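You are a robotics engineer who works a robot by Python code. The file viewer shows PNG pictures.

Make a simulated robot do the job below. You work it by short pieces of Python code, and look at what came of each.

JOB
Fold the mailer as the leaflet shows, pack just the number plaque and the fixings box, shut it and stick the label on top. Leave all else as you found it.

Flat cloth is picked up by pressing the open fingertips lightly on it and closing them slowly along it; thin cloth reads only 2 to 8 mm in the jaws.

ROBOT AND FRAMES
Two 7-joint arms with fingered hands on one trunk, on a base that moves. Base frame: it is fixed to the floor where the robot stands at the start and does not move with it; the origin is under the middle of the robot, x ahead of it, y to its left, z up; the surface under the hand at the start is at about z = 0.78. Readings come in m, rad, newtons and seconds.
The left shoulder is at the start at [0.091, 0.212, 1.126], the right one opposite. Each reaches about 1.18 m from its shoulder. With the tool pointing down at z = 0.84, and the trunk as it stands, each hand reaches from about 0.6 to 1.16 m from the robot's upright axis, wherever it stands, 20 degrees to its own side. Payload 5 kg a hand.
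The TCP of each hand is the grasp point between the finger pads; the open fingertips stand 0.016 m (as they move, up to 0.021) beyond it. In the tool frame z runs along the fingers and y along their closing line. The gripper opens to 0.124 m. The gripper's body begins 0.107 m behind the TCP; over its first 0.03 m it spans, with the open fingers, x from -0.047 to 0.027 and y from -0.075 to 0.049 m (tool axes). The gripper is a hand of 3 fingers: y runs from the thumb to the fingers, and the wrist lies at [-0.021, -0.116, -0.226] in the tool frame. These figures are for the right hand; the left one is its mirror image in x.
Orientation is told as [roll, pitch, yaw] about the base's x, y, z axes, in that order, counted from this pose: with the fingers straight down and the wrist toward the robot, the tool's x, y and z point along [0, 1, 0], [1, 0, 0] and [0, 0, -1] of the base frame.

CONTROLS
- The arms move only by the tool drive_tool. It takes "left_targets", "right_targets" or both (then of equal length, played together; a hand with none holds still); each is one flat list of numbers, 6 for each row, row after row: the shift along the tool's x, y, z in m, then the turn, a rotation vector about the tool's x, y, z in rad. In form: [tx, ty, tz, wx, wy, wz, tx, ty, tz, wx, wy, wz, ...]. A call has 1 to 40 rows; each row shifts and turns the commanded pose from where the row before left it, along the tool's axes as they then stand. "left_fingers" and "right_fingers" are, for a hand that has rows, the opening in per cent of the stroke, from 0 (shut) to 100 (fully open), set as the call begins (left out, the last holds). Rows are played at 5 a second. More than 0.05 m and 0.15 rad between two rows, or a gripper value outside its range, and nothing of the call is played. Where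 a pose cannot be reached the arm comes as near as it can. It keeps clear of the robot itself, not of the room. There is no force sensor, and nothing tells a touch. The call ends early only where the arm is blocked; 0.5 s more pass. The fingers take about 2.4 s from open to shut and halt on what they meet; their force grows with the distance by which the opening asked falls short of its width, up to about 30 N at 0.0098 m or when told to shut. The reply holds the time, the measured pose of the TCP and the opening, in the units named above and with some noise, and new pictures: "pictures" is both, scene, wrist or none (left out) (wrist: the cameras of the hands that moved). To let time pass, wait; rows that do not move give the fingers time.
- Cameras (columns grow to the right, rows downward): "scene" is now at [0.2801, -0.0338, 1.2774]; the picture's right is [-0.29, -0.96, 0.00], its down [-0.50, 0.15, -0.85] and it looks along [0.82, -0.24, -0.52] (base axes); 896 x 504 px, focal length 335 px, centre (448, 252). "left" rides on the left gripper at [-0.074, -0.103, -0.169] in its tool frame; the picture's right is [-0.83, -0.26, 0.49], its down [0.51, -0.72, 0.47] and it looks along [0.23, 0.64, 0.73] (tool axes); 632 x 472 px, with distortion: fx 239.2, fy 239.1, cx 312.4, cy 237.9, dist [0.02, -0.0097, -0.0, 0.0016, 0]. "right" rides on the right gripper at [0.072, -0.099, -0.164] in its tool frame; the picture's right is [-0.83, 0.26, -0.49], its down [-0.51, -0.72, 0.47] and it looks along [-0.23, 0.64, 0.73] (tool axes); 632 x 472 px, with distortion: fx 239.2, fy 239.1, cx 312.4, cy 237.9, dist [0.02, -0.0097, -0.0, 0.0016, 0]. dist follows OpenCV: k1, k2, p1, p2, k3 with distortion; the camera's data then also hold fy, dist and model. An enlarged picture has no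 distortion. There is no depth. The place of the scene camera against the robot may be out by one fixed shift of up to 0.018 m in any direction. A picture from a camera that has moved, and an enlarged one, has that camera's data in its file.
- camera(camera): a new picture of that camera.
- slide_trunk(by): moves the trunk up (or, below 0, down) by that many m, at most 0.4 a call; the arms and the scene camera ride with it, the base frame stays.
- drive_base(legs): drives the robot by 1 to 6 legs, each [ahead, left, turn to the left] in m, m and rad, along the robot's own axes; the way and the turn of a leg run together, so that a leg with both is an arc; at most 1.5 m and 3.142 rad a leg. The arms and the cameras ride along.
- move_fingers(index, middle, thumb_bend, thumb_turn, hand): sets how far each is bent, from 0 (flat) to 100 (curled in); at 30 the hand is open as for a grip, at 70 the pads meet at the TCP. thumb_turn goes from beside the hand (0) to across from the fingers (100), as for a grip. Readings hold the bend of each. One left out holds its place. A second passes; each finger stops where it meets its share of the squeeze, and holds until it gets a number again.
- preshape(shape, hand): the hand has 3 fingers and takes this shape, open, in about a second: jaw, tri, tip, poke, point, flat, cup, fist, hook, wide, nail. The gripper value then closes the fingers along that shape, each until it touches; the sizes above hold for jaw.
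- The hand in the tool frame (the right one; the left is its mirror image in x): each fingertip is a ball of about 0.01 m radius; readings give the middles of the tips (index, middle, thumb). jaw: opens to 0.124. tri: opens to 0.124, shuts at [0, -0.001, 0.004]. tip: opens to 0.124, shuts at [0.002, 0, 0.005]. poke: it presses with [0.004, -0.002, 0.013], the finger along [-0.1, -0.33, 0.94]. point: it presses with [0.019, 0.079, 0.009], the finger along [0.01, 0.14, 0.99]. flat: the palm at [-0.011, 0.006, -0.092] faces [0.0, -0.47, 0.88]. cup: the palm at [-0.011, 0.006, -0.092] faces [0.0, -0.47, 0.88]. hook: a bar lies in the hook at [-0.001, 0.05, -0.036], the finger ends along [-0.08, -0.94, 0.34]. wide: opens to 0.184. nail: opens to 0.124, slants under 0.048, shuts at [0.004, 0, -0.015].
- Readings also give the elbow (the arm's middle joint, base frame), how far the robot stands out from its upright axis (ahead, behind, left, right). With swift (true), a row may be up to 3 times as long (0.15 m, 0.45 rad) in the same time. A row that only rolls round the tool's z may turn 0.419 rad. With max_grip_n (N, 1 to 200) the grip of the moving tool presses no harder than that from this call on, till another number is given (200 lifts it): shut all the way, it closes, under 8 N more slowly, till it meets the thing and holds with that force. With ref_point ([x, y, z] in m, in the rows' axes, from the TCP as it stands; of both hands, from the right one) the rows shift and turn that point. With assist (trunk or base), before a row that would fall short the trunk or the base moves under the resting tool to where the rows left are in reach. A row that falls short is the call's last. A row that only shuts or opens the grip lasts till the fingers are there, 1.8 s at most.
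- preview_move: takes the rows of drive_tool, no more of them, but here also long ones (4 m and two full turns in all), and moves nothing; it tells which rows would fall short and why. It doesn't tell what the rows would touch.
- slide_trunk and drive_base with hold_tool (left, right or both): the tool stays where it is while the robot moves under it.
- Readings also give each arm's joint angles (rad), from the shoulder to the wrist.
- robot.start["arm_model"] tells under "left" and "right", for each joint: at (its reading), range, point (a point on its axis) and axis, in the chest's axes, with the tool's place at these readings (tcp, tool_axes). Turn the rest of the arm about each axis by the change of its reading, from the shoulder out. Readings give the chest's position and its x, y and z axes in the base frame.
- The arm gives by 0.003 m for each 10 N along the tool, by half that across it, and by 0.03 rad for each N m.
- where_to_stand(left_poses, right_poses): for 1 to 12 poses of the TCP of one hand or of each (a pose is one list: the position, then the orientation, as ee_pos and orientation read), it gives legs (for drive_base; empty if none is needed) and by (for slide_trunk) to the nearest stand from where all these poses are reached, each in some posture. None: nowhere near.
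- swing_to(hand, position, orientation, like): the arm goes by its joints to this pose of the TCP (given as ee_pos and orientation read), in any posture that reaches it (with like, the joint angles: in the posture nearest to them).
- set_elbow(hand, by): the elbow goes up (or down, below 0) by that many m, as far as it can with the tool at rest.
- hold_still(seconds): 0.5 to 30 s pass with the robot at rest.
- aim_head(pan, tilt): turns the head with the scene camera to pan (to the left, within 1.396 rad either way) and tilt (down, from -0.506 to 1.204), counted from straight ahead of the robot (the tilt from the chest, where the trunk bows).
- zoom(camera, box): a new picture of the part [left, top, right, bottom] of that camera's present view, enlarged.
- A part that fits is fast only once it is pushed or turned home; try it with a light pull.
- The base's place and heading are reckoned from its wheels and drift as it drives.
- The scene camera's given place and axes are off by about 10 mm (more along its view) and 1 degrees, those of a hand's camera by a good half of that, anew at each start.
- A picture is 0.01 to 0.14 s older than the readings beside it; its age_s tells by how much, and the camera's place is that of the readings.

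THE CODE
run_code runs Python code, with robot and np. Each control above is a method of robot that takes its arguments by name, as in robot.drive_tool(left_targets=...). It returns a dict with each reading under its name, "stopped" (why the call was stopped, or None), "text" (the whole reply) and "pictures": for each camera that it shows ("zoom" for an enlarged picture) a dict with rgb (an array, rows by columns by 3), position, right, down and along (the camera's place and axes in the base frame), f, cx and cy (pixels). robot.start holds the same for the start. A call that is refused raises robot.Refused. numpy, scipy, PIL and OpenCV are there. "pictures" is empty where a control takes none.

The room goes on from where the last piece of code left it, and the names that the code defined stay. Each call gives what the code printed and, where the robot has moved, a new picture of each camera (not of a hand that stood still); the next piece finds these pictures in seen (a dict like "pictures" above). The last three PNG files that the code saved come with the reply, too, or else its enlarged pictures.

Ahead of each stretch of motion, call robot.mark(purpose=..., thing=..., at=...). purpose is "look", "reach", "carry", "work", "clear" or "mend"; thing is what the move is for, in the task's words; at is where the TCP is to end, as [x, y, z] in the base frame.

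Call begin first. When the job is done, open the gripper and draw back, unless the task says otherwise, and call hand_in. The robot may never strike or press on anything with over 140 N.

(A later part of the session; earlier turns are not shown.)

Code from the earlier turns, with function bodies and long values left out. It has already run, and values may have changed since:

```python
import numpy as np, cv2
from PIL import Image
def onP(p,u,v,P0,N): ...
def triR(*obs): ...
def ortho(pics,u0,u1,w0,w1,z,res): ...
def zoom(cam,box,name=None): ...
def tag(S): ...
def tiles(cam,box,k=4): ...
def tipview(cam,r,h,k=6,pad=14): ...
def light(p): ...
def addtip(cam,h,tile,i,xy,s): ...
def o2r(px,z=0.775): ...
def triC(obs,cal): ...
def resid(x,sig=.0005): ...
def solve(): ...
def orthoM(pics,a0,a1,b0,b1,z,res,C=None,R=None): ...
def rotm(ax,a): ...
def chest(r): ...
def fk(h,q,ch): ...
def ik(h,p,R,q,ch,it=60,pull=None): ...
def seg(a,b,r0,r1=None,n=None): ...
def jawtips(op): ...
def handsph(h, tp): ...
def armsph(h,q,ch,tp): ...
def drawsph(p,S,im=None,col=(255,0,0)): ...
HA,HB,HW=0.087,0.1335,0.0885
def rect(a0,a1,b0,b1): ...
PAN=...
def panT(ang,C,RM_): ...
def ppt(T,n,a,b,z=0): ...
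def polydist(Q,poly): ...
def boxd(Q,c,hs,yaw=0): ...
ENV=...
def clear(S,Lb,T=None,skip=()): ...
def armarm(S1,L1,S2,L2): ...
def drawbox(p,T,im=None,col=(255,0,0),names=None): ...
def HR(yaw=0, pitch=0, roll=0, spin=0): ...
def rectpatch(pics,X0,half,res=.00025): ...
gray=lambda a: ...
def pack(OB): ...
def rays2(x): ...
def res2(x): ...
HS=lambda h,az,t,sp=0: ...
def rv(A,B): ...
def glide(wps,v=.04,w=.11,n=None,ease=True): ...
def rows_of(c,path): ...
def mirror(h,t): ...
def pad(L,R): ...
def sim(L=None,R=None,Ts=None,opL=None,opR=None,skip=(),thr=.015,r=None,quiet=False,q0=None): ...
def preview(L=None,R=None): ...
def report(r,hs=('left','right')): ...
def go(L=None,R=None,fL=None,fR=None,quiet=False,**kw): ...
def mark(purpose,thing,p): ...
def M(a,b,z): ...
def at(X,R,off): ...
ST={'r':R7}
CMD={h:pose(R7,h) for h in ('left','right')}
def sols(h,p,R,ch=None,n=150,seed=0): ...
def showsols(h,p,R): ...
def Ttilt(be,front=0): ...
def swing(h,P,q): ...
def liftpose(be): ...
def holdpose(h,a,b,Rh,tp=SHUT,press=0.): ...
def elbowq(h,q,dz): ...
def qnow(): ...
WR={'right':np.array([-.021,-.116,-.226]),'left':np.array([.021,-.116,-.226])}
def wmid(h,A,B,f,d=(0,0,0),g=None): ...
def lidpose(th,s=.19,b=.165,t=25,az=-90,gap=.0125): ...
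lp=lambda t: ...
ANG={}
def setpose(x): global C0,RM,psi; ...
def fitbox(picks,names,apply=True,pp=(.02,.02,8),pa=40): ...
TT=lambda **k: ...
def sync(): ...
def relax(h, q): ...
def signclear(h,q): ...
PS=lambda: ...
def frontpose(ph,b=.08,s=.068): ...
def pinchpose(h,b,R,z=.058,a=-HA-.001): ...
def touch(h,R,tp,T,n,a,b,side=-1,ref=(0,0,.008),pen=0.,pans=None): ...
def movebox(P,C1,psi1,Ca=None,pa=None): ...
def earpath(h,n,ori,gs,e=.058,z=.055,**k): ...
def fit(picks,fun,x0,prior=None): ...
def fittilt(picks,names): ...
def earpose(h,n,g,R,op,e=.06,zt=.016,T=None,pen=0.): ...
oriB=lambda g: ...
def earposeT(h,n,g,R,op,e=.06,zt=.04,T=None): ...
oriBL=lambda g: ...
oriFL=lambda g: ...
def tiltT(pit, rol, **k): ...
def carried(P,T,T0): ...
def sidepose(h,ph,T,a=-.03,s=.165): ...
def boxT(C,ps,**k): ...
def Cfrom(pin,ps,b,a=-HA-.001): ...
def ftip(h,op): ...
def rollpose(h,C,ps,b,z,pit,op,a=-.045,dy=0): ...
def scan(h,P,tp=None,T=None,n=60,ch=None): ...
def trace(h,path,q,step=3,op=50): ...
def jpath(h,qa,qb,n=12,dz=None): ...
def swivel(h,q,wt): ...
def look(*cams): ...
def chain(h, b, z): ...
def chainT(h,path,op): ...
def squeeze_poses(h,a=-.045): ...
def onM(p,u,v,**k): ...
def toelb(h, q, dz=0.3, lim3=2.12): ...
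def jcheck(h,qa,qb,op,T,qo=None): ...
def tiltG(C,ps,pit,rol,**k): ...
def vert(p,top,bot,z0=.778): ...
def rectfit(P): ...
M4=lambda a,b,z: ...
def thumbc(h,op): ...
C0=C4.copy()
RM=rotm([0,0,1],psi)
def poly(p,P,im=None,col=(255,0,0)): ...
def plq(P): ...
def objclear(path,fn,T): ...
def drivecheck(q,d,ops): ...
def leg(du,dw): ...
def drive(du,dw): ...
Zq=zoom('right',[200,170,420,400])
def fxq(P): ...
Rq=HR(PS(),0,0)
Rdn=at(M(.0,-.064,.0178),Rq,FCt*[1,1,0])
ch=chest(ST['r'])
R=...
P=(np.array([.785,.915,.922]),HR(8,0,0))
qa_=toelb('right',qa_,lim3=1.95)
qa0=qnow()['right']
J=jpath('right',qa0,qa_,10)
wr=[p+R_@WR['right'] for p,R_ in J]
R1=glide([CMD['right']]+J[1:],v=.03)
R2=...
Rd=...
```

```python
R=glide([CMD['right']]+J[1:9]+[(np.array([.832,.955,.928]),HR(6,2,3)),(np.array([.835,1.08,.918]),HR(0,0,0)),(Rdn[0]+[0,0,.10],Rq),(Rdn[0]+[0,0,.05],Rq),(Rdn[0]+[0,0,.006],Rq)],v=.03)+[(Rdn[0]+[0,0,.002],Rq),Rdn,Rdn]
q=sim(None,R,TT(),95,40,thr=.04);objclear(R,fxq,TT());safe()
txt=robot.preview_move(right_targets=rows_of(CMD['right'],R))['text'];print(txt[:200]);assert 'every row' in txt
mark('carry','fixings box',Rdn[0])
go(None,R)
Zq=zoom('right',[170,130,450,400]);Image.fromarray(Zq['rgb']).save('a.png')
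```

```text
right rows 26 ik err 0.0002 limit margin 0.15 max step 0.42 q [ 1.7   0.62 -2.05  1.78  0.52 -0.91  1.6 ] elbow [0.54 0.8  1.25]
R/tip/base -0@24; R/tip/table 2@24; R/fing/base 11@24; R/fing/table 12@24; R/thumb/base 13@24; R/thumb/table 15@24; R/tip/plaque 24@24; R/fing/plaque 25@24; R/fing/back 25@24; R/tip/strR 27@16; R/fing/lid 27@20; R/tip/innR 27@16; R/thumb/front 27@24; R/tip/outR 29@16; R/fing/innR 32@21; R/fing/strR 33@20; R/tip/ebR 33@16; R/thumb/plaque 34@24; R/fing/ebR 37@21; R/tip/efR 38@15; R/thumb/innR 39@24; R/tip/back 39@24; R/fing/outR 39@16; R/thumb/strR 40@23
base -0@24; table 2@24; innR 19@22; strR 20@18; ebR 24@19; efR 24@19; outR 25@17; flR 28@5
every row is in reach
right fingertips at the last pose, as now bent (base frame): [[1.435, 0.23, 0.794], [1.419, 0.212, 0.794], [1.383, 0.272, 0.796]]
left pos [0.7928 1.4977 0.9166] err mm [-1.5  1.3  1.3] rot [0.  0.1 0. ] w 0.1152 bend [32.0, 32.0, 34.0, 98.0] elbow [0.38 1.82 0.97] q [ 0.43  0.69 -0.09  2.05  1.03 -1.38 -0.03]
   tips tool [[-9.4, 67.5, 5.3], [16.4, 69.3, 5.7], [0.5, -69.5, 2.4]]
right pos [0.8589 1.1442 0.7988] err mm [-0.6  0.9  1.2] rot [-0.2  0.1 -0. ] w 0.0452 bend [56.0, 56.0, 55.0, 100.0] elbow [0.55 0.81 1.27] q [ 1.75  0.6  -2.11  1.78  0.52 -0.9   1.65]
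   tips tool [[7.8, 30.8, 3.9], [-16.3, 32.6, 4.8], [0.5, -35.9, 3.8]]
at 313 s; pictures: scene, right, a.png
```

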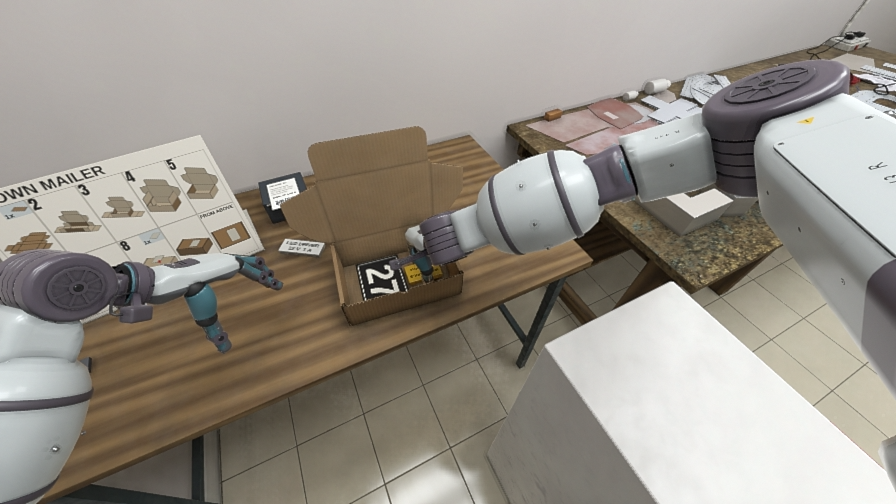

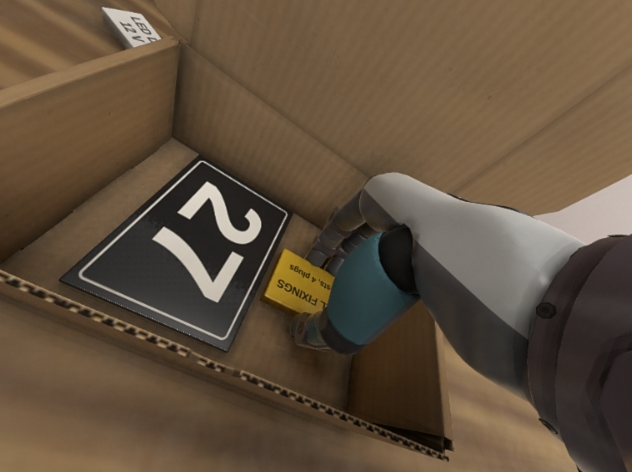

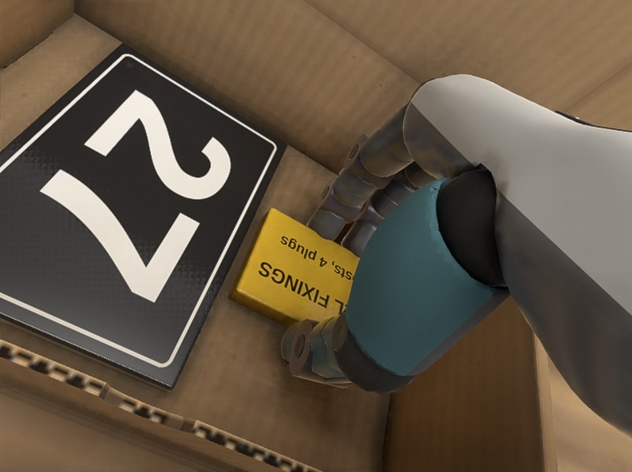

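```python
ENV['plaque']=(list(M(.002,.041,.0046)),[.0745,.0543,.0046],PS());ENV['fix']=(list(M(0,-.064,.0063)),[.0255,.0425,.0063],PS())
Zt=zoom('scene',[270,105,490,260]);Lf=look('left')['left'];drawbox(Zt,TT(),names=['lid','tuck','flL','flR']).save('a.png');drawbox(Lf,TT(),names=['lid','tuck','flL','flR']).resize((1264,944)).save('b.png')
def LT(beta,**k):
    # panels with the lid at beta degrees from upright (toward me positive)
    return TT(lid=beta+90-ANG['back'],**k)
def tuckpose(beta,tau,pit,b,e=.055):
    T=LT(beta,tuck=tau);return at(ppt(T,'tuck',.345+e,b,-.00075),HR(PS(),pit,0),[0,0,.005]),T
B0=ANG['back']+ANG['lid']-90;print(B0)
sched=[(B0,0,10),(B0,20,18),(B0-1,40,32),(B0-2,60,46),(B0-3,80,60),(B0-3,100,72)]
for h,b in (('right',-.02),('left',.03)):
    W=[tuckpose(*s,b)[0] for s in sched];up=(W[0][0]+W[0][1]@[0,0,-.055],W[0][1])
    if h=='right': pre=[CMD[h],(CMD[h][0]+[0,0,.04],CMD[h][1]),(M(-.005,-.05,.16),HR(PS(),8,0)),(M(.05,-.03,.33),HR(PS(),14,0)),up,W[0]]
    else: pre=[CMD[h],(M(0,.18,.24),HR(-25,10,-8)),(M(.06,.07,.35),HR(-8,12,0)),up,W[0]]
    print(h);trace(h,glide(pre)+glide(W),qnow()[h],3,30)
```

```text
-9.200000000000003
right
0 [ 1.76  0.61 -2.11  1.79  0.54 -0.9   1.64] elb [0.55 0.81 1.27] e 0.000 clr 0.157 fore sign
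3 [ 1.88  0.67 -2.08  1.97  0.53 -1.02  1.67] elb [0.54 0.79 1.32] e 0.000 clr 0.208 fore sign
6 [ 2.03  0.69 -2.01  2.07  0.61 -1.1   1.64] elb [0.53 0.78 1.38] e 0.000 clr 0.287 wrist sign
9 [ 2.14  0.64 -1.95  1.96  0.79 -1.07  1.52] elb [0.54 0.8  1.43] e 0.000 clr 0.351 upper sign
12 [ 2.11  0.55 -1.96  1.75  0.89 -0.98  1.41] elb [0.56 0.83 1.43] e 0.000 clr 0.333 fing leaflet
15 [ 2.08  0.59 -1.97  1.85  0.69 -1.01  1.55] elb [0.56 0.82 1.41] e 0.000 clr 0.339 fing leaflet
18 [ 1.96  0.64 -1.99  2.02  0.13 -1.18  1.83] elb [0.55 0.8  1.36] e 0.000 clr 0.273 fore sign
21 [ 1.81  0.64 -2.04  2.03 -0.38 -1.38  2.01] elb [0.55 0.8  1.3 ] e 0.000 clr 0.182 fore sign
24 [ 1.68  0.59 -2.11  1.92 -0.77 -1.56  2.13] elb [0.55 0.82 1.24] e 0.000 clr 0.107 fore sign
25 [ 1.67  0.58 -2.11  1.9  -0.8  -1.58  2.14] elb [0.55 0.82 1.24] e 0.000 clr 0.101 fore sign
left
0 [ 0.44  0.68 -0.1   2.05  1.01 -1.38 -0.01] elb [0.39 1.81 0.97] e 0.000 clr 0.064 elbow wallL
3 [ 0.59  0.57 -0.19  2.11  0.77 -1.41  0.21] elb [0.44 1.76 0.96] e 0.000 clr 0.121 elbow wallL
6 [ 0.82  0.42 -0.36  2.12  0.44 -1.59  0.45] elb [0.53 1.68 0.97] e 0.000 clr 0.209 elbow wallL
9 [ 1.31  0.51 -0.89  1.97  0.44 -1.68  0.98] elb [0.66 1.68 1.13] e 0.000 clr 0.210 elbow wallL
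12 [ 1.47  0.47 -1.11  1.76  0.49 -1.58  1.13] elb [0.69 1.66 1.18] e 0.000 clr 0.234 elbow wallL
15 [ 1.43  0.5  -1.15  1.85  0.37 -1.56  1.19] elb [0.68 1.67 1.17] e 0.000 clr 0.220 elbow wallL
18 [ 1.35  0.55 -1.27  2.   -0.05 -1.52  1.35] elb [0.66 1.7  1.14] e 0.000 clr 0.194 elbow wallL
21 [ 1.26  0.57 -1.4   2.   -0.53 -1.49  1.52] elb [0.64 1.71 1.1 ] e 0.000 clr 0.184 elbow wallL
24 [ 1.2   0.55 -1.51  1.89 -0.95 -1.5   1.7 ] elb [0.62 1.7  1.07] e 0.000 clr 0.188 elbow wallL
25 [ 1.19  0.55 -1.52  1.87 -0.98 -1.5   1.72] elb [0.62 1.7  1.07] e 0.000 clr 0.189 elbow wallL
at 313 s; pictures: a.png, b.png
```

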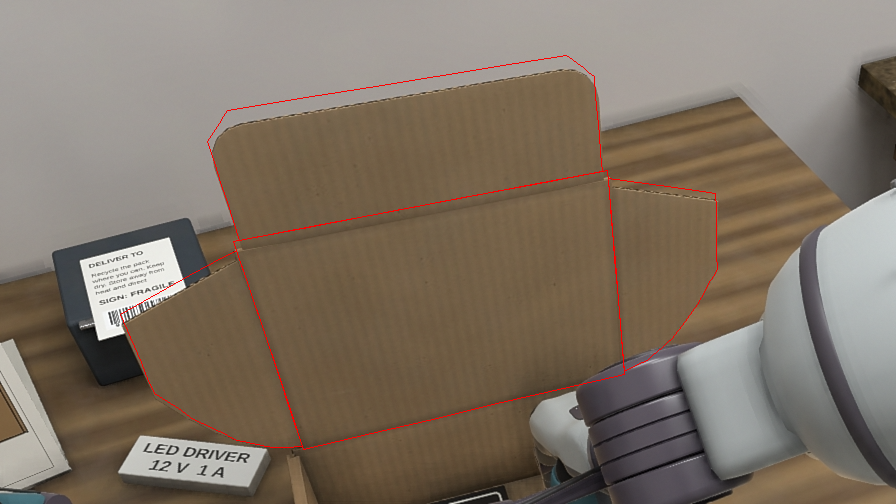

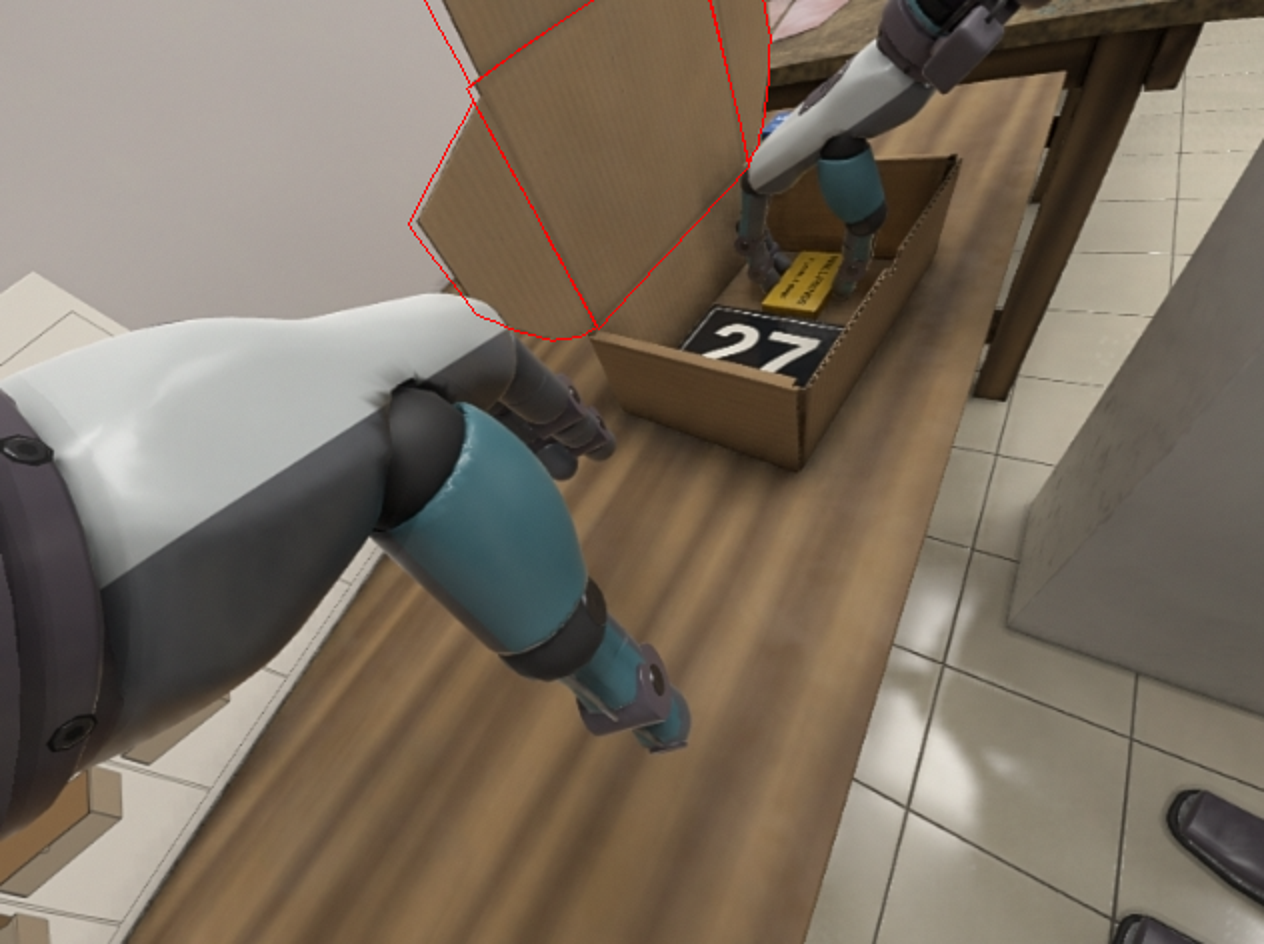

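```python
pk=[(Zt,238,250,'lid',.345,.1233),(Zt,606,177,'lid',.345,-.1233),(Zt,125,322,'flL',.311,.203),(Zt,717,200,'flR',.311,-.203),(Lf,238,41,'lid',.345,.1233),(Lf,209,110,'flL',.311,.203),(Zt,400,96,'tuck',.426,0),(Lf,298,164,'back',HA+HW,.1305),(Lf,400,234,'base',-HA,HB)]
ANG.setdefault('tuck',0)
fitbox(pk,['lid','tuck','flL','flR'],pp=(.001,.001,.3),pa=6)
B0=ANG['back']+ANG['lid']-90;print(B0)
def flappose(h,gam,beta,e,d,R,op,pen=.0005):
    s=h[0].upper();n='fl'+s;sg=1 if h=='left' else -1;T=LT(beta,**{'flL':gam,'flR':gam,'tuck':58})
    S_,Lb=handsph(h,jawtips(op));m=np.array([l in('tip','thumb') for l in Lb])&(S_[:,1]<0)
    Q=S_[m,:3]@R.T;N=-T[n][0][:,2];X=ppt(T,n,HA+HW+d,sg*(.1233+e))-R@thumbc(h,op)
    for g_ in np.arange(.05,0,-.0005):
        dd=polydist((Q+X+N*g_-T[n][1])@T[n][0],PAN[n][3])-S_[m,3]
        if dd.min()<=-pen: break
    ST['fc']=(round(g_,4),int(dd.argmin()))
    return (X+N*g_,R),T
OPF=48
def FR(h,pit=0,yaw=28,rol=40):
    sg=1 if h=='left' else -1;return HR(PS()-sg*yaw,pit,-sg*rol)
FS=[(0,B0,.068,.090),(12,B0+7,.067,.092),(25,B0+12,.064,.095),(45,B0+13,.060,.098),(70,B0+12,.057,.10),(96,B0+11,.054,.102)]
for h in('left','right'):
    for s in FS:
        P,T=flappose(h,*s,FR(h),OPF);S_,Lb=handsph(h,jawtips(OPF));S_[:,:3]=P[0]+S_[:,:3]@P[1].T;c=clear(S_,Lb,T)
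        print(h,s[0],ST['fc'],np.round((P[0]+P[1]@thumbc(h,OPF)-C0)@RM,3),[(round(v*1000),str(k[0]),k[1]) for k,v in sorted(c.items(),key=lambda x:x[1])[:5]])
```

```text
fit [ 0.0008 -0.0013  0.1425 -3.2519  2.5742  1.5363 -1.8305] res mm [1.2 4.9 2.  3.5 0.4 0.9 6.  4.8 3.8]
C0 [0.8599 1.2061 0.7798] psi -2.3 {'back': 87.7, 'lid': -3.3, 'front': 87.9, 'flL': 1.5, 'efR': 90, 'ebR': 90, 'flR': -1.8, 'efL': 90, 'ebL': 90, 'outL': 90, 'strL': 90, 'innL': 90, 'outR': 90, 'strR': 90, 'innR': 90, 'tuck': 2.6}
-5.599999999999994
left 0 (np.float64(0.0125), 1) [0.112 0.191 0.177] [(-1, 'thumb', 'flL'), (1, 'tip', 'flL'), (58, 'tip', 'lid'), (65, 'thumb', 'lid'), (71, 'fing', 'flL')]
left 12 (np.float64(0.011), 0) [0.085 0.191 0.18 ] [(-1, 'tip', 'flL'), (1, 'thumb', 'flL'), (57, 'tip', 'lid'), (61, 'fing', 'flL'), (63, 'fing', 'lid')]
left 25 (np.float64(0.011), 0) [0.063 0.186 0.181] [(-1, 'tip', 'flL'), (4, 'thumb', 'flL'), (42, 'tip', 'lid'), (49, 'fing', 'flL'), (49, 'fing', 'lid')]
left 45 (np.float64(0.011), 0) [0.044 0.174 0.181] [(-1, 'tip', 'flL'), (6, 'thumb', 'flL'), (21, 'tip', 'lid'), (28, 'fing', 'lid'), (28, 'fing', 'flL')]
left 70 (np.float64(0.011), 0) [0.03  0.153 0.182] [(-1, 'tip', 'flL'), (6, 'tip', 'lid'), (7, 'thumb', 'flL'), (11, 'fing', 'lid'), (13, 'fing', 'flL')]
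left 96 (np.float64(0.011), 0) [0.026 0.129 0.185] [(-1, 'tip', 'flL'), (1, 'tip', 'lid'), (5, 'thumb', 'flL'), (6, 'fing', 'lid'), (19, 'fing', 'flL')]
right 0 (np.float64(0.0125), 1) [ 0.112 -0.191  0.177] [(-1, 'thumb', 'flR'), (1, 'tip', 'flR'), (58, 'tip', 'lid'), (65, 'thumb', 'lid'), (71, 'fing', 'flR')]
right 12 (np.float64(0.011), 0) [ 0.085 -0.191  0.18 ] [(-1, 'tip', 'flR'), (1, 'thumb', 'flR'), (57, 'tip', 'lid'), (61, 'fing', 'flR'), (63, 'fing', 'lid')]
right 25 (np.float64(0.011), 0) [ 0.063 -0.186  0.181] [(-1, 'tip', 'flR'), (4, 'thumb', 'flR'), (42, 'tip', 'lid'), (49, 'fing', 'flR'), (49, 'fing', 'lid')]
right 45 (np.float64(0.011), 0) [ 0.044 -0.174  0.181] [(-1, 'tip', 'flR'), (6, 'thumb', 'flR'), (21, 'tip', 'lid'), (28, 'fing', 'lid'), (28, 'fing', 'flR')]
right 70 (np.float64(0.011), 0) [ 0.03  -0.153  0.182] [(-1, 'tip', 'flR'), (6, 'tip', 'lid'), (7, 'thumb', 'flR'), (11, 'fing', 'lid'), (13, 'fing', 'flR')]
right 96 (np.float64(0.011), 0) [ 0.026 -0.129  0.185] [(-1, 'tip', 'flR'), (1, 'tip', 'lid'), (5, 'thumb', 'flR'), (6, 'fing', 'lid'), (19, 'fing', 'flR')]
at 313 s; pictures: none, as the robot has not moved
```

```python
sched=[(B0,2,12),(B0-1,20,20),(B0-2,40,33),(B0-3,60,47),(B0-4,80,61),(B0-4,100,73)]
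WT=[tuckpose(*s,-.02,e=.052)[0] for s in sched];up=(WT[0][0]+[-.002,0,.055],WT[0][1])
RA=[CMD['right']]*2+glide([CMD['right'],(CMD['right'][0]+[0,0,.04],CMD['right'][1]),(M(-.005,-.055,.16),HR(PS(),8,0)),(M(.035,-.035,.32),HR(PS(),14,0)),(M(.085,-.022,.372),HR(PS(),13,0)),(up[0]+[0,0,-.012],up[1]),WT[0]])
def fstart(h):
    P,_=flappose(h,*FS[0],FR(h),OPF);return (P[0]+RM@[.014,0,0],P[1])
Ls=fstart('left')
LA=glide([CMD['left'],(Ls[0]+RM@[-.11,.095,-.02],FR('left',0,32,28)),(Ls[0]+RM@[-.005,.07,0],FR('left')),Ls],n=len(RA))
qA=sim(LA,RA,TT(),[95,88,80,72,64,56,48],[42,48,52],thr=.03,skip=('fix','plaque','base'))
RB=glide(WT,v=.02,w=.09);qB=sim(None,RB,None,48,0,thr=.05,q0=qA)
Rs=fstart('right')
RC=glide([WT[-1],(WT[-1][0]+RM@[-.05,-.01,.025],HR(PS(),65,0)),(M(.02,-.16,.32),HR(PS()+12,35,15)),(Rs[0]+RM@[0,-.025,.11],FR('right',5)),Rs])
qC=sim(None,RC,LT(B0,tuck=58),48,[10,18,26,34,42,48],thr=.04,q0=qB)
def lidrot(P,dbeta,dpit,h):
    # carry the fingertips round the lid's hinge by dbeta, turning the hand only by dpit
    H=ppt(TT(),'back',HA+HW,0);ax=RM@[0,-1,0];f=ftip(h,OPF);X=P[0]+P[1]@f
    return at(H+rotm(ax,np.radians(dbeta))@(X-H),rotm(ax,np.radians(dpit))@P[1],f)
WF={h:[flappose(h,*s,FR(h),OPF)[0] for s in FS] for h in('left','right')}
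LD=glide([Ls]+WF['left'],n=16);RD=glide([Rs]+WF['right'],n=16)
qD=sim(LD,RD,None,48,48,thr=.06,q0=qC)
WP={h:[lidrot(WF[h][-1],db,db*.55,h) for db in(0,11,22,33,44)] for h in WF}
LE=glide(WP['left'],n=10);RE=glide(WP['right'],n=10)
qE=sim(LE[-1:],RE[-1:],LT(FS[-1][1]+44,flL=96,flR=96,tuck=58),48,48,thr=.02,q0=sim(LE,RE,None,48,48,thr=.06,q0=qD))
```

```text
left rows 16 ik err 0.0001 limit margin 0.48 max step 0.10 q [ 0.98  0.37 -0.2   1.25  1.19 -1.37 -0.02] elbow [0.59 1.65 1.01]
right rows 16 ik err 0.0001 limit margin 0.44 max step 0.09 q [ 2.09  0.58 -1.96  1.82  0.8  -1.    1.48] elbow [0.56 0.82 1.42]
R/tip/table 2@0; R/tip/tuck 10@11; R/fing/table 12@0; R/thumb/table 15@0; L/thumb/flL 15@15; L/tip/flL 16@14; R/fing/tuck 19@11; R/fing/back 22@2; R/fing/lid 23@3; R/thumb/front 23@2; L/fing/flL 29@7
right rows 14 ik err 0.0001 limit margin 0.42 max step 0.15 q [ 1.66  0.58 -2.11  1.9  -0.82 -1.59  2.14] elbow [0.55 0.82 1.23]

right rows 20 ik err 0.0001 limit margin 0.26 max step 0.21 q [ 1.83  0.53 -2.16  0.84 -0.09  0.93  2.4 ] elbow [0.58 0.84 1.3 ]
R/fing/tuck -1@0; R/tip/tuck 1@2; R/tip/flR 8@17; R/thumb/flR 10@18; L/thumb/flL 15@0; L/tip/flL 17@0; R/tip/lid 36@0; R/thumb/tuck 40@0
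left rows 16 ik err 0.0002 limit margin 0.62 max step 0.04 q [ 0.8   0.37 -0.22  1.62  1.12 -1.37  0.2 ] elbow [0.53 1.66 0.96]
right rows 16 ik err 0.0002 limit margin 0.39 max step 0.05 q [ 1.94  0.72 -2.17  1.37 -0.23  0.61  2.52] elbow [0.52 0.77 1.34]

left rows 10 ik err 0.0000 limit margin 0.60 max step 0.05 q [ 0.49  0.39 -0.17  1.91  1.02 -1.04 -0.06] elbow [0.4  1.69 0.9 ]
right rows 10 ik err 0.0001 limit margin 0.40 max step 0.07 q [ 1.66  0.98 -1.87  1.7  -0.29  0.26  2.05] elbow [0.41 0.7  1.26]

left rows 1 ik err 0.0000 limit margin 0.60 max step 0.00 q [ 0.49  0.39 -0.17  1.91  1.02 -1.04 -0.06] elbow [0.4  1.69 0.9 ]
right rows 1 ik err 0.0001 limit margin 0.70 max step 0.00 q [ 1.66  0.98 -1.87  1.7  -0.29  0.26  2.05] elbow [0.41 0.7  1.26]
L/tip/flL -1@0; R/tip/flR -1@0; L/tip/lid 4@0; R/tip/lid 4@0; L/thumb/flL 4@0; R/thumb/flR 4@0; L/fing/lid 12@0; R/fing/lid 12@0; R/fing/flR 19@0; L/fing/flL 19@0
at 313 s; pictures: none, as the robot has not moved
```

```python
RA=[CMD['right']]*3+glide([CMD['right'],(CMD['right'][0]+[0,0,.04],CMD['right'][1]),(M(-.005,-.055,.16),HR(PS(),8,0)),(M(.025,-.035,.325),HR(PS(),14,0)),(M(.078,-.022,.383),HR(PS(),13,0)),(up[0]+[0,0,-.008],up[1]),WT[0]])
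Ls=(fstart('left')[0]+RM@[.008,0.004,0],fstart('left')[1])
LA=glide([CMD['left'],(Ls[0]+RM@[-.11,.095,-.02],FR('left',0,32,28)),(Ls[0]+RM@[-.005,.07,0],FR('left')),Ls],n=len(RA))
qA=sim(LA,RA,TT(),[95,88,80,72,64,56,48],[40,44,46],thr=.025,skip=('fix','plaque','base'));safe();preview(LA,RA)
mark('reach','lid tuck flap',WT[0][0])
go(LA,RA,fL=OPF,fR=46)
S=look('scene','right','left')
Zt=zoom('scene',[270,85,490,260]);drawbox(Zt,TT(),names=['lid','tuck','flL','flR']).save('a.png');drawbox(S['right'],TT(),names=['lid','tuck','flL','flR']).save('b.png')
```

```text
left rows 17 ik err 0.0001 limit margin 0.48 max step 0.10 q [ 1.    0.37 -0.2   1.21  1.2  -1.37 -0.04] elbow [0.59 1.65 1.02]
right rows 17 ik err 0.0001 limit margin 0.43 max step 0.11 q [ 2.09  0.58 -1.96  1.82  0.8  -1.    1.48] elbow [0.56 0.82 1.42]
R/tip/table 2@0; R/fing/table 12@0; R/thumb/table 15@0; L/thumb/flL 23@16; R/fing/back 24@2; R/fing/tuck 24@16; L/tip/flL 25@15; R/thumb/front 25@2
preview: every row is in reach
left pos [1.038  1.3808 0.9611] err mm [-0.1  1.9 -0.1] rot [-0.   0.3  0.1] w 0.0597 bend [51.0, 51.0, 50.0, 100.0] elbow [0.59 1.65 1.02] q [ 1.    0.38 -0.21  1.21  1.2  -1.36 -0.04]
   tips tool [[-9.6, 38.4, 4.8], [14.2, 40.1, 5.0], [0.4, -40.6, 3.6]]
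right pos [0.9698 1.1802 1.0955] err mm [ 0.7 -1.5  1.8] rot [0.  0.  0.1] w 0.0567 bend [51.0, 52.0, 52.0, 100.0] elbow [0.56 0.82 1.42] q [ 2.09  0.58 -1.96  1.81  0.8  -1.    1.48]
   tips tool [[8.1, 39.2, 5.7], [-16.4, 38.3, 5.2], [-0.2, -38.7, 3.0]]
at 318 s; pictures: scene, right, left, a.png, b.png
```

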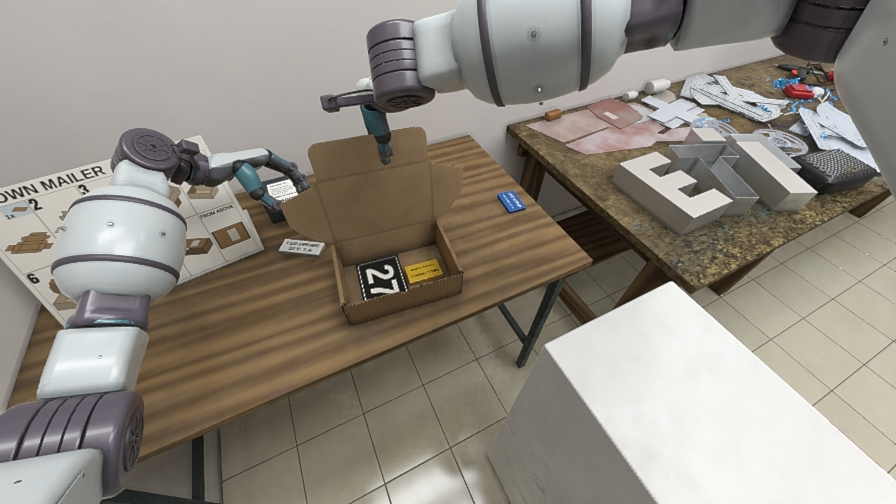

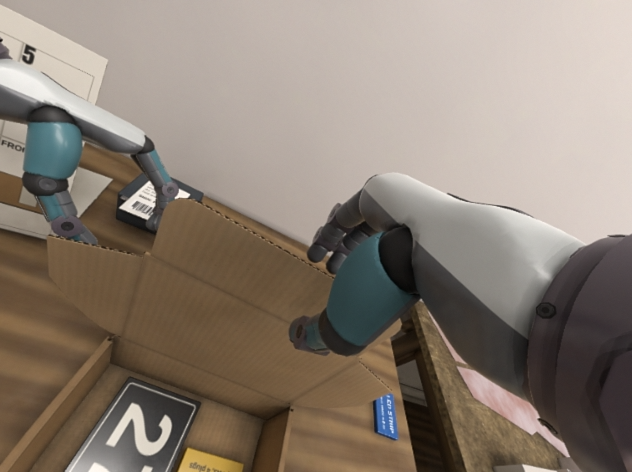

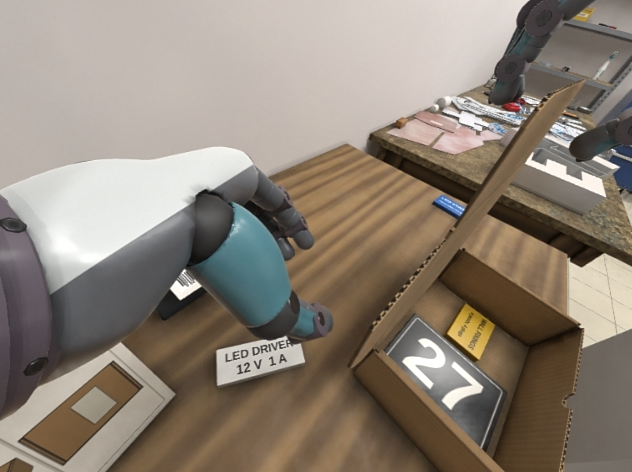

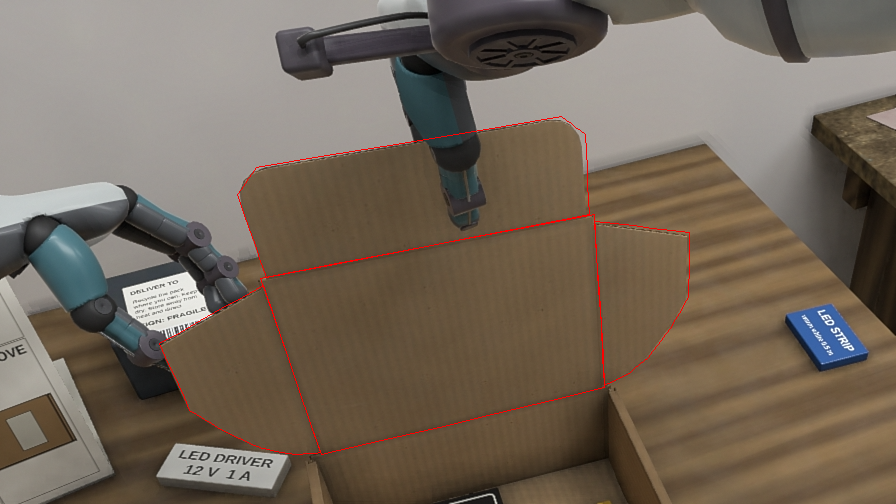

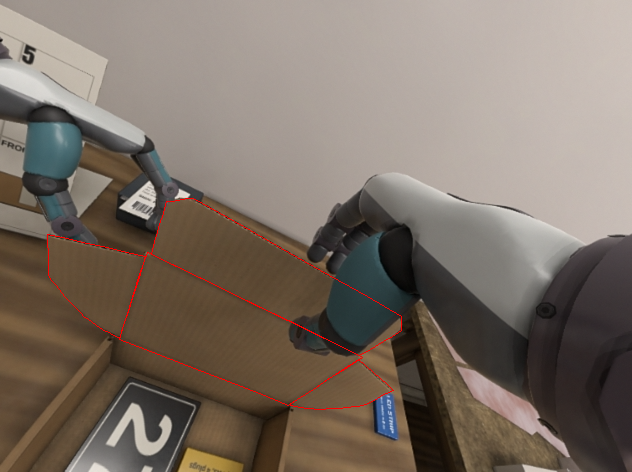

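```python
Zpack=zoom('left',[350,240,600,470]);Image.fromarray(Zpack['rgb']).save('c.png')
mark('work','lid tuck flap (fold)',WT[-1][0])
go(None,[WT[0]]*9,fR=0,max_grip_n=18)
RB=glide(WT,v=.02,w=.085);qB=sim(None,RB,None,48,0,thr=.05);safe();preview(None,RB)
go(None,RB)
S=look('scene','right','left');T=LT(B0-4,tuck=100)
drawbox(S['left'],T,names=['lid','tuck','flL','flR']).resize((1264,944)).save('a.png');drawbox(S['right'],T,names=['lid','tuck','flL','flR']).save('b.png')
```

```text
left pos [1.0378 1.3806 0.9611] err mm [-0.3  1.7 -0.1] rot [-0.   0.3  0.1] w 0.0597 bend [51.0, 51.0, 50.0, 100.0] elbow [0.59 1.65 1.02] q [ 1.    0.38 -0.21  1.21  1.2  -1.36 -0.04]
   tips tool [[-9.6, 38.4, 4.8], [14.2, 40.1, 5.0], [0.4, -40.6, 3.6]]
right pos [0.9697 1.18   1.0953] err mm [ 0.6 -1.7  1.6] rot [0.1 0.2 0.3] w 0.0 bend [70.0, 71.0, 68.0, 100.0] elbow [0.56 0.82 1.42] q [ 2.09  0.58 -1.96  1.81  0.8  -1.    1.48]
   tips tool [[11.2, 3.5, 4.9], [-14.8, 6.1, 3.5], [2.4, -13.1, 3.2]]
right rows 15 ik err 0.0001 limit margin 0.42 max step 0.14 q [ 1.65  0.58 -2.11  1.9  -0.83 -1.59  2.14] elbow [0.55 0.82 1.23]

preview: every row is in reach
left pos [1.0364 1.3809 0.9624] err mm [-1.7  2.   1.2] rot [-0.   0.3  0.1] w 0.0597 bend [51.0, 51.0, 50.0, 100.0] elbow [0.59 1.65 1.02] q [ 1.    0.38 -0.21  1.22  1.2  -1.37 -0.04]
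   tips tool [[-9.6, 38.4, 4.8], [14.2, 40.1, 5.0], [0.4, -40.6, 3.6]]
right pos [0.9201 1.1811 1.0421] err mm [-1.  -2.6  4.9] rot [-0.5 -0.   0.2] w 0.0 bend [68.0, 71.0, 69.0, 100.0] elbow [0.55 0.82 1.23] q [ 1.66  0.59 -2.11  1.91 -0.83 -1.59  2.14]
   tips tool [[9.9, 6.6, 6.5], [-15.1, 8.3, 4.3], [1.1, -11.8, 2.5]]
at 325 s; pictures: scene, right, c.png, a.png, b.png
```

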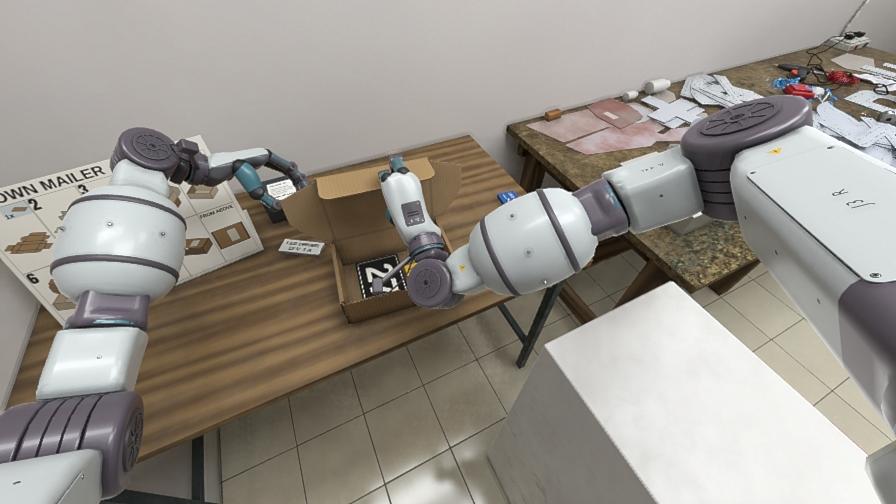

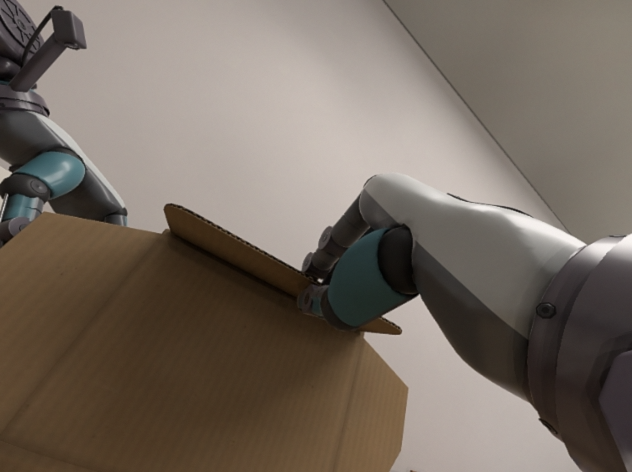

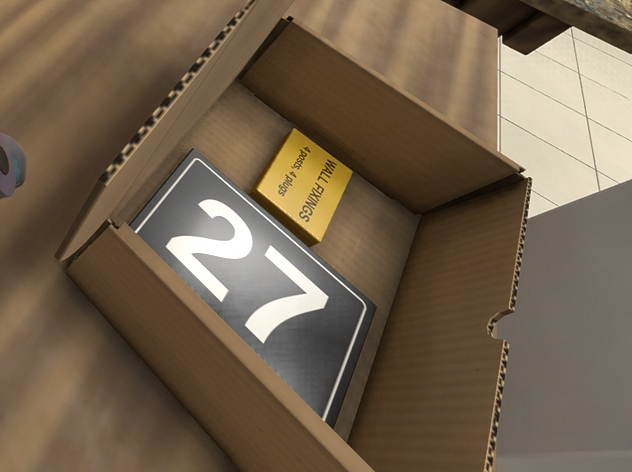

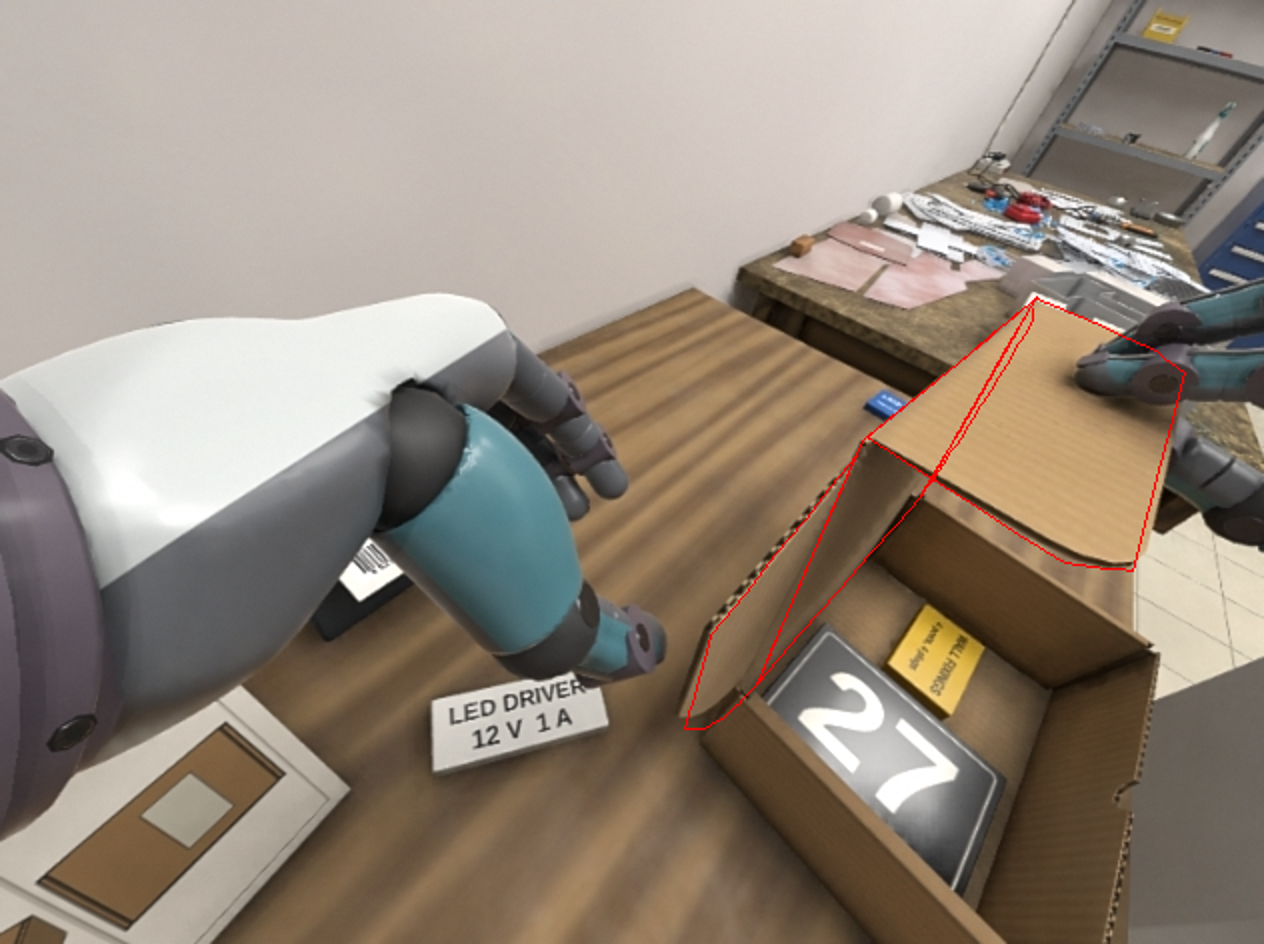

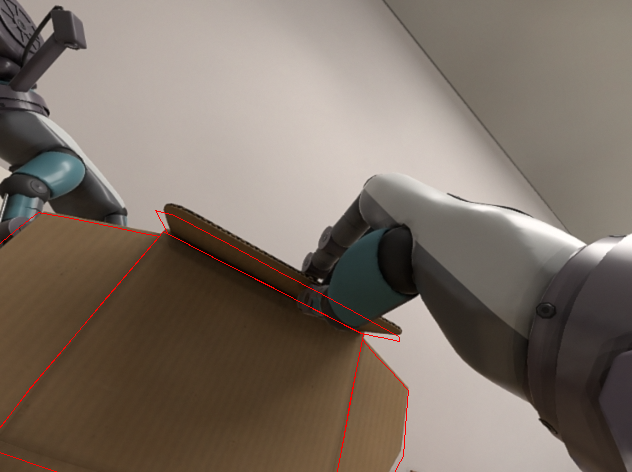

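```python
Rs=(fstart('right')[0]+RM@[.010,-0.004,0],fstart('right')[1])
RC=[CMD['right']]*2+glide([CMD['right'],(WT[-1][0]+RM@[-.05,-.01,.028],HR(PS(),65,0)),(M(.02,-.16,.33),HR(PS()+12,35,15)),(Rs[0]+RM@[.004,-.03,.115],FR('right',5)),Rs])
qC=sim(None,RC,LT(B0,tuck=55),48,[5,10,18,26,34,42,48],thr=.04);safe();preview(None,RC)
mark('reach','lid side flaps',Rs[0])
go(None,RC,fR=OPF)
S=look('scene','right','left');T=LT(B0,tuck=55)
drawbox(S['left'],T,names=['lid','tuck','flL','flR','front']).resize((1264,944)).save('a.png');drawbox(S['right'],T,names=['lid','tuck','flL','flR','front']).resize((1264,944)).save('b.png')
Zt=zoom('scene',[250,125,540,335]);drawbox(Zt,T,names=['lid','tuck','flL','flR','front']).save('c.png')
```

```text
right rows 22 ik err 0.0001 limit margin 0.22 max step 0.25 q [ 1.82  0.5  -2.17  0.76 -0.07  0.97  2.39] elbow [0.58 0.85 1.29]
R/tip/tuck -1@2; R/fing/tuck -1@2; R/thumb/flR 21@21; R/tip/flR 21@19; L/thumb/flL 22@0; L/tip/flL 23@0; R/tip/lid 25@0; R/fing/lid 36@0; R/thumb/tuck 36@0
preview: every row is in reach
left pos [1.0366 1.3809 0.962 ] err mm [-1.5  2.   0.8] rot [-0.   0.3  0.1] w 0.0597 bend [51.0, 51.0, 50.0, 100.0] elbow [0.59 1.65 1.02] q [ 1.    0.37 -0.2   1.22  1.19 -1.37 -0.04]
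   tips tool [[-9.6, 38.4, 4.8], [14.2, 40.1, 5.0], [0.4, -40.6, 3.6]]
right pos [1.0233 1.0168 0.9624] err mm [-2.5 -2.7  1.2] rot [-0.2  0.   0.1] w 0.06 bend [51.0, 51.0, 50.0, 100.0] elbow [0.58 0.84 1.3 ] q [ 1.82  0.51 -2.16  0.78 -0.08  0.96  2.4 ]
   tips tool [[7.9, 39.4, 5.4], [-14.9, 38.5, 4.8], [0.2, -41.2, 3.8]]
at 331 s; pictures: scene, right, a.png, b.png, c.png
```

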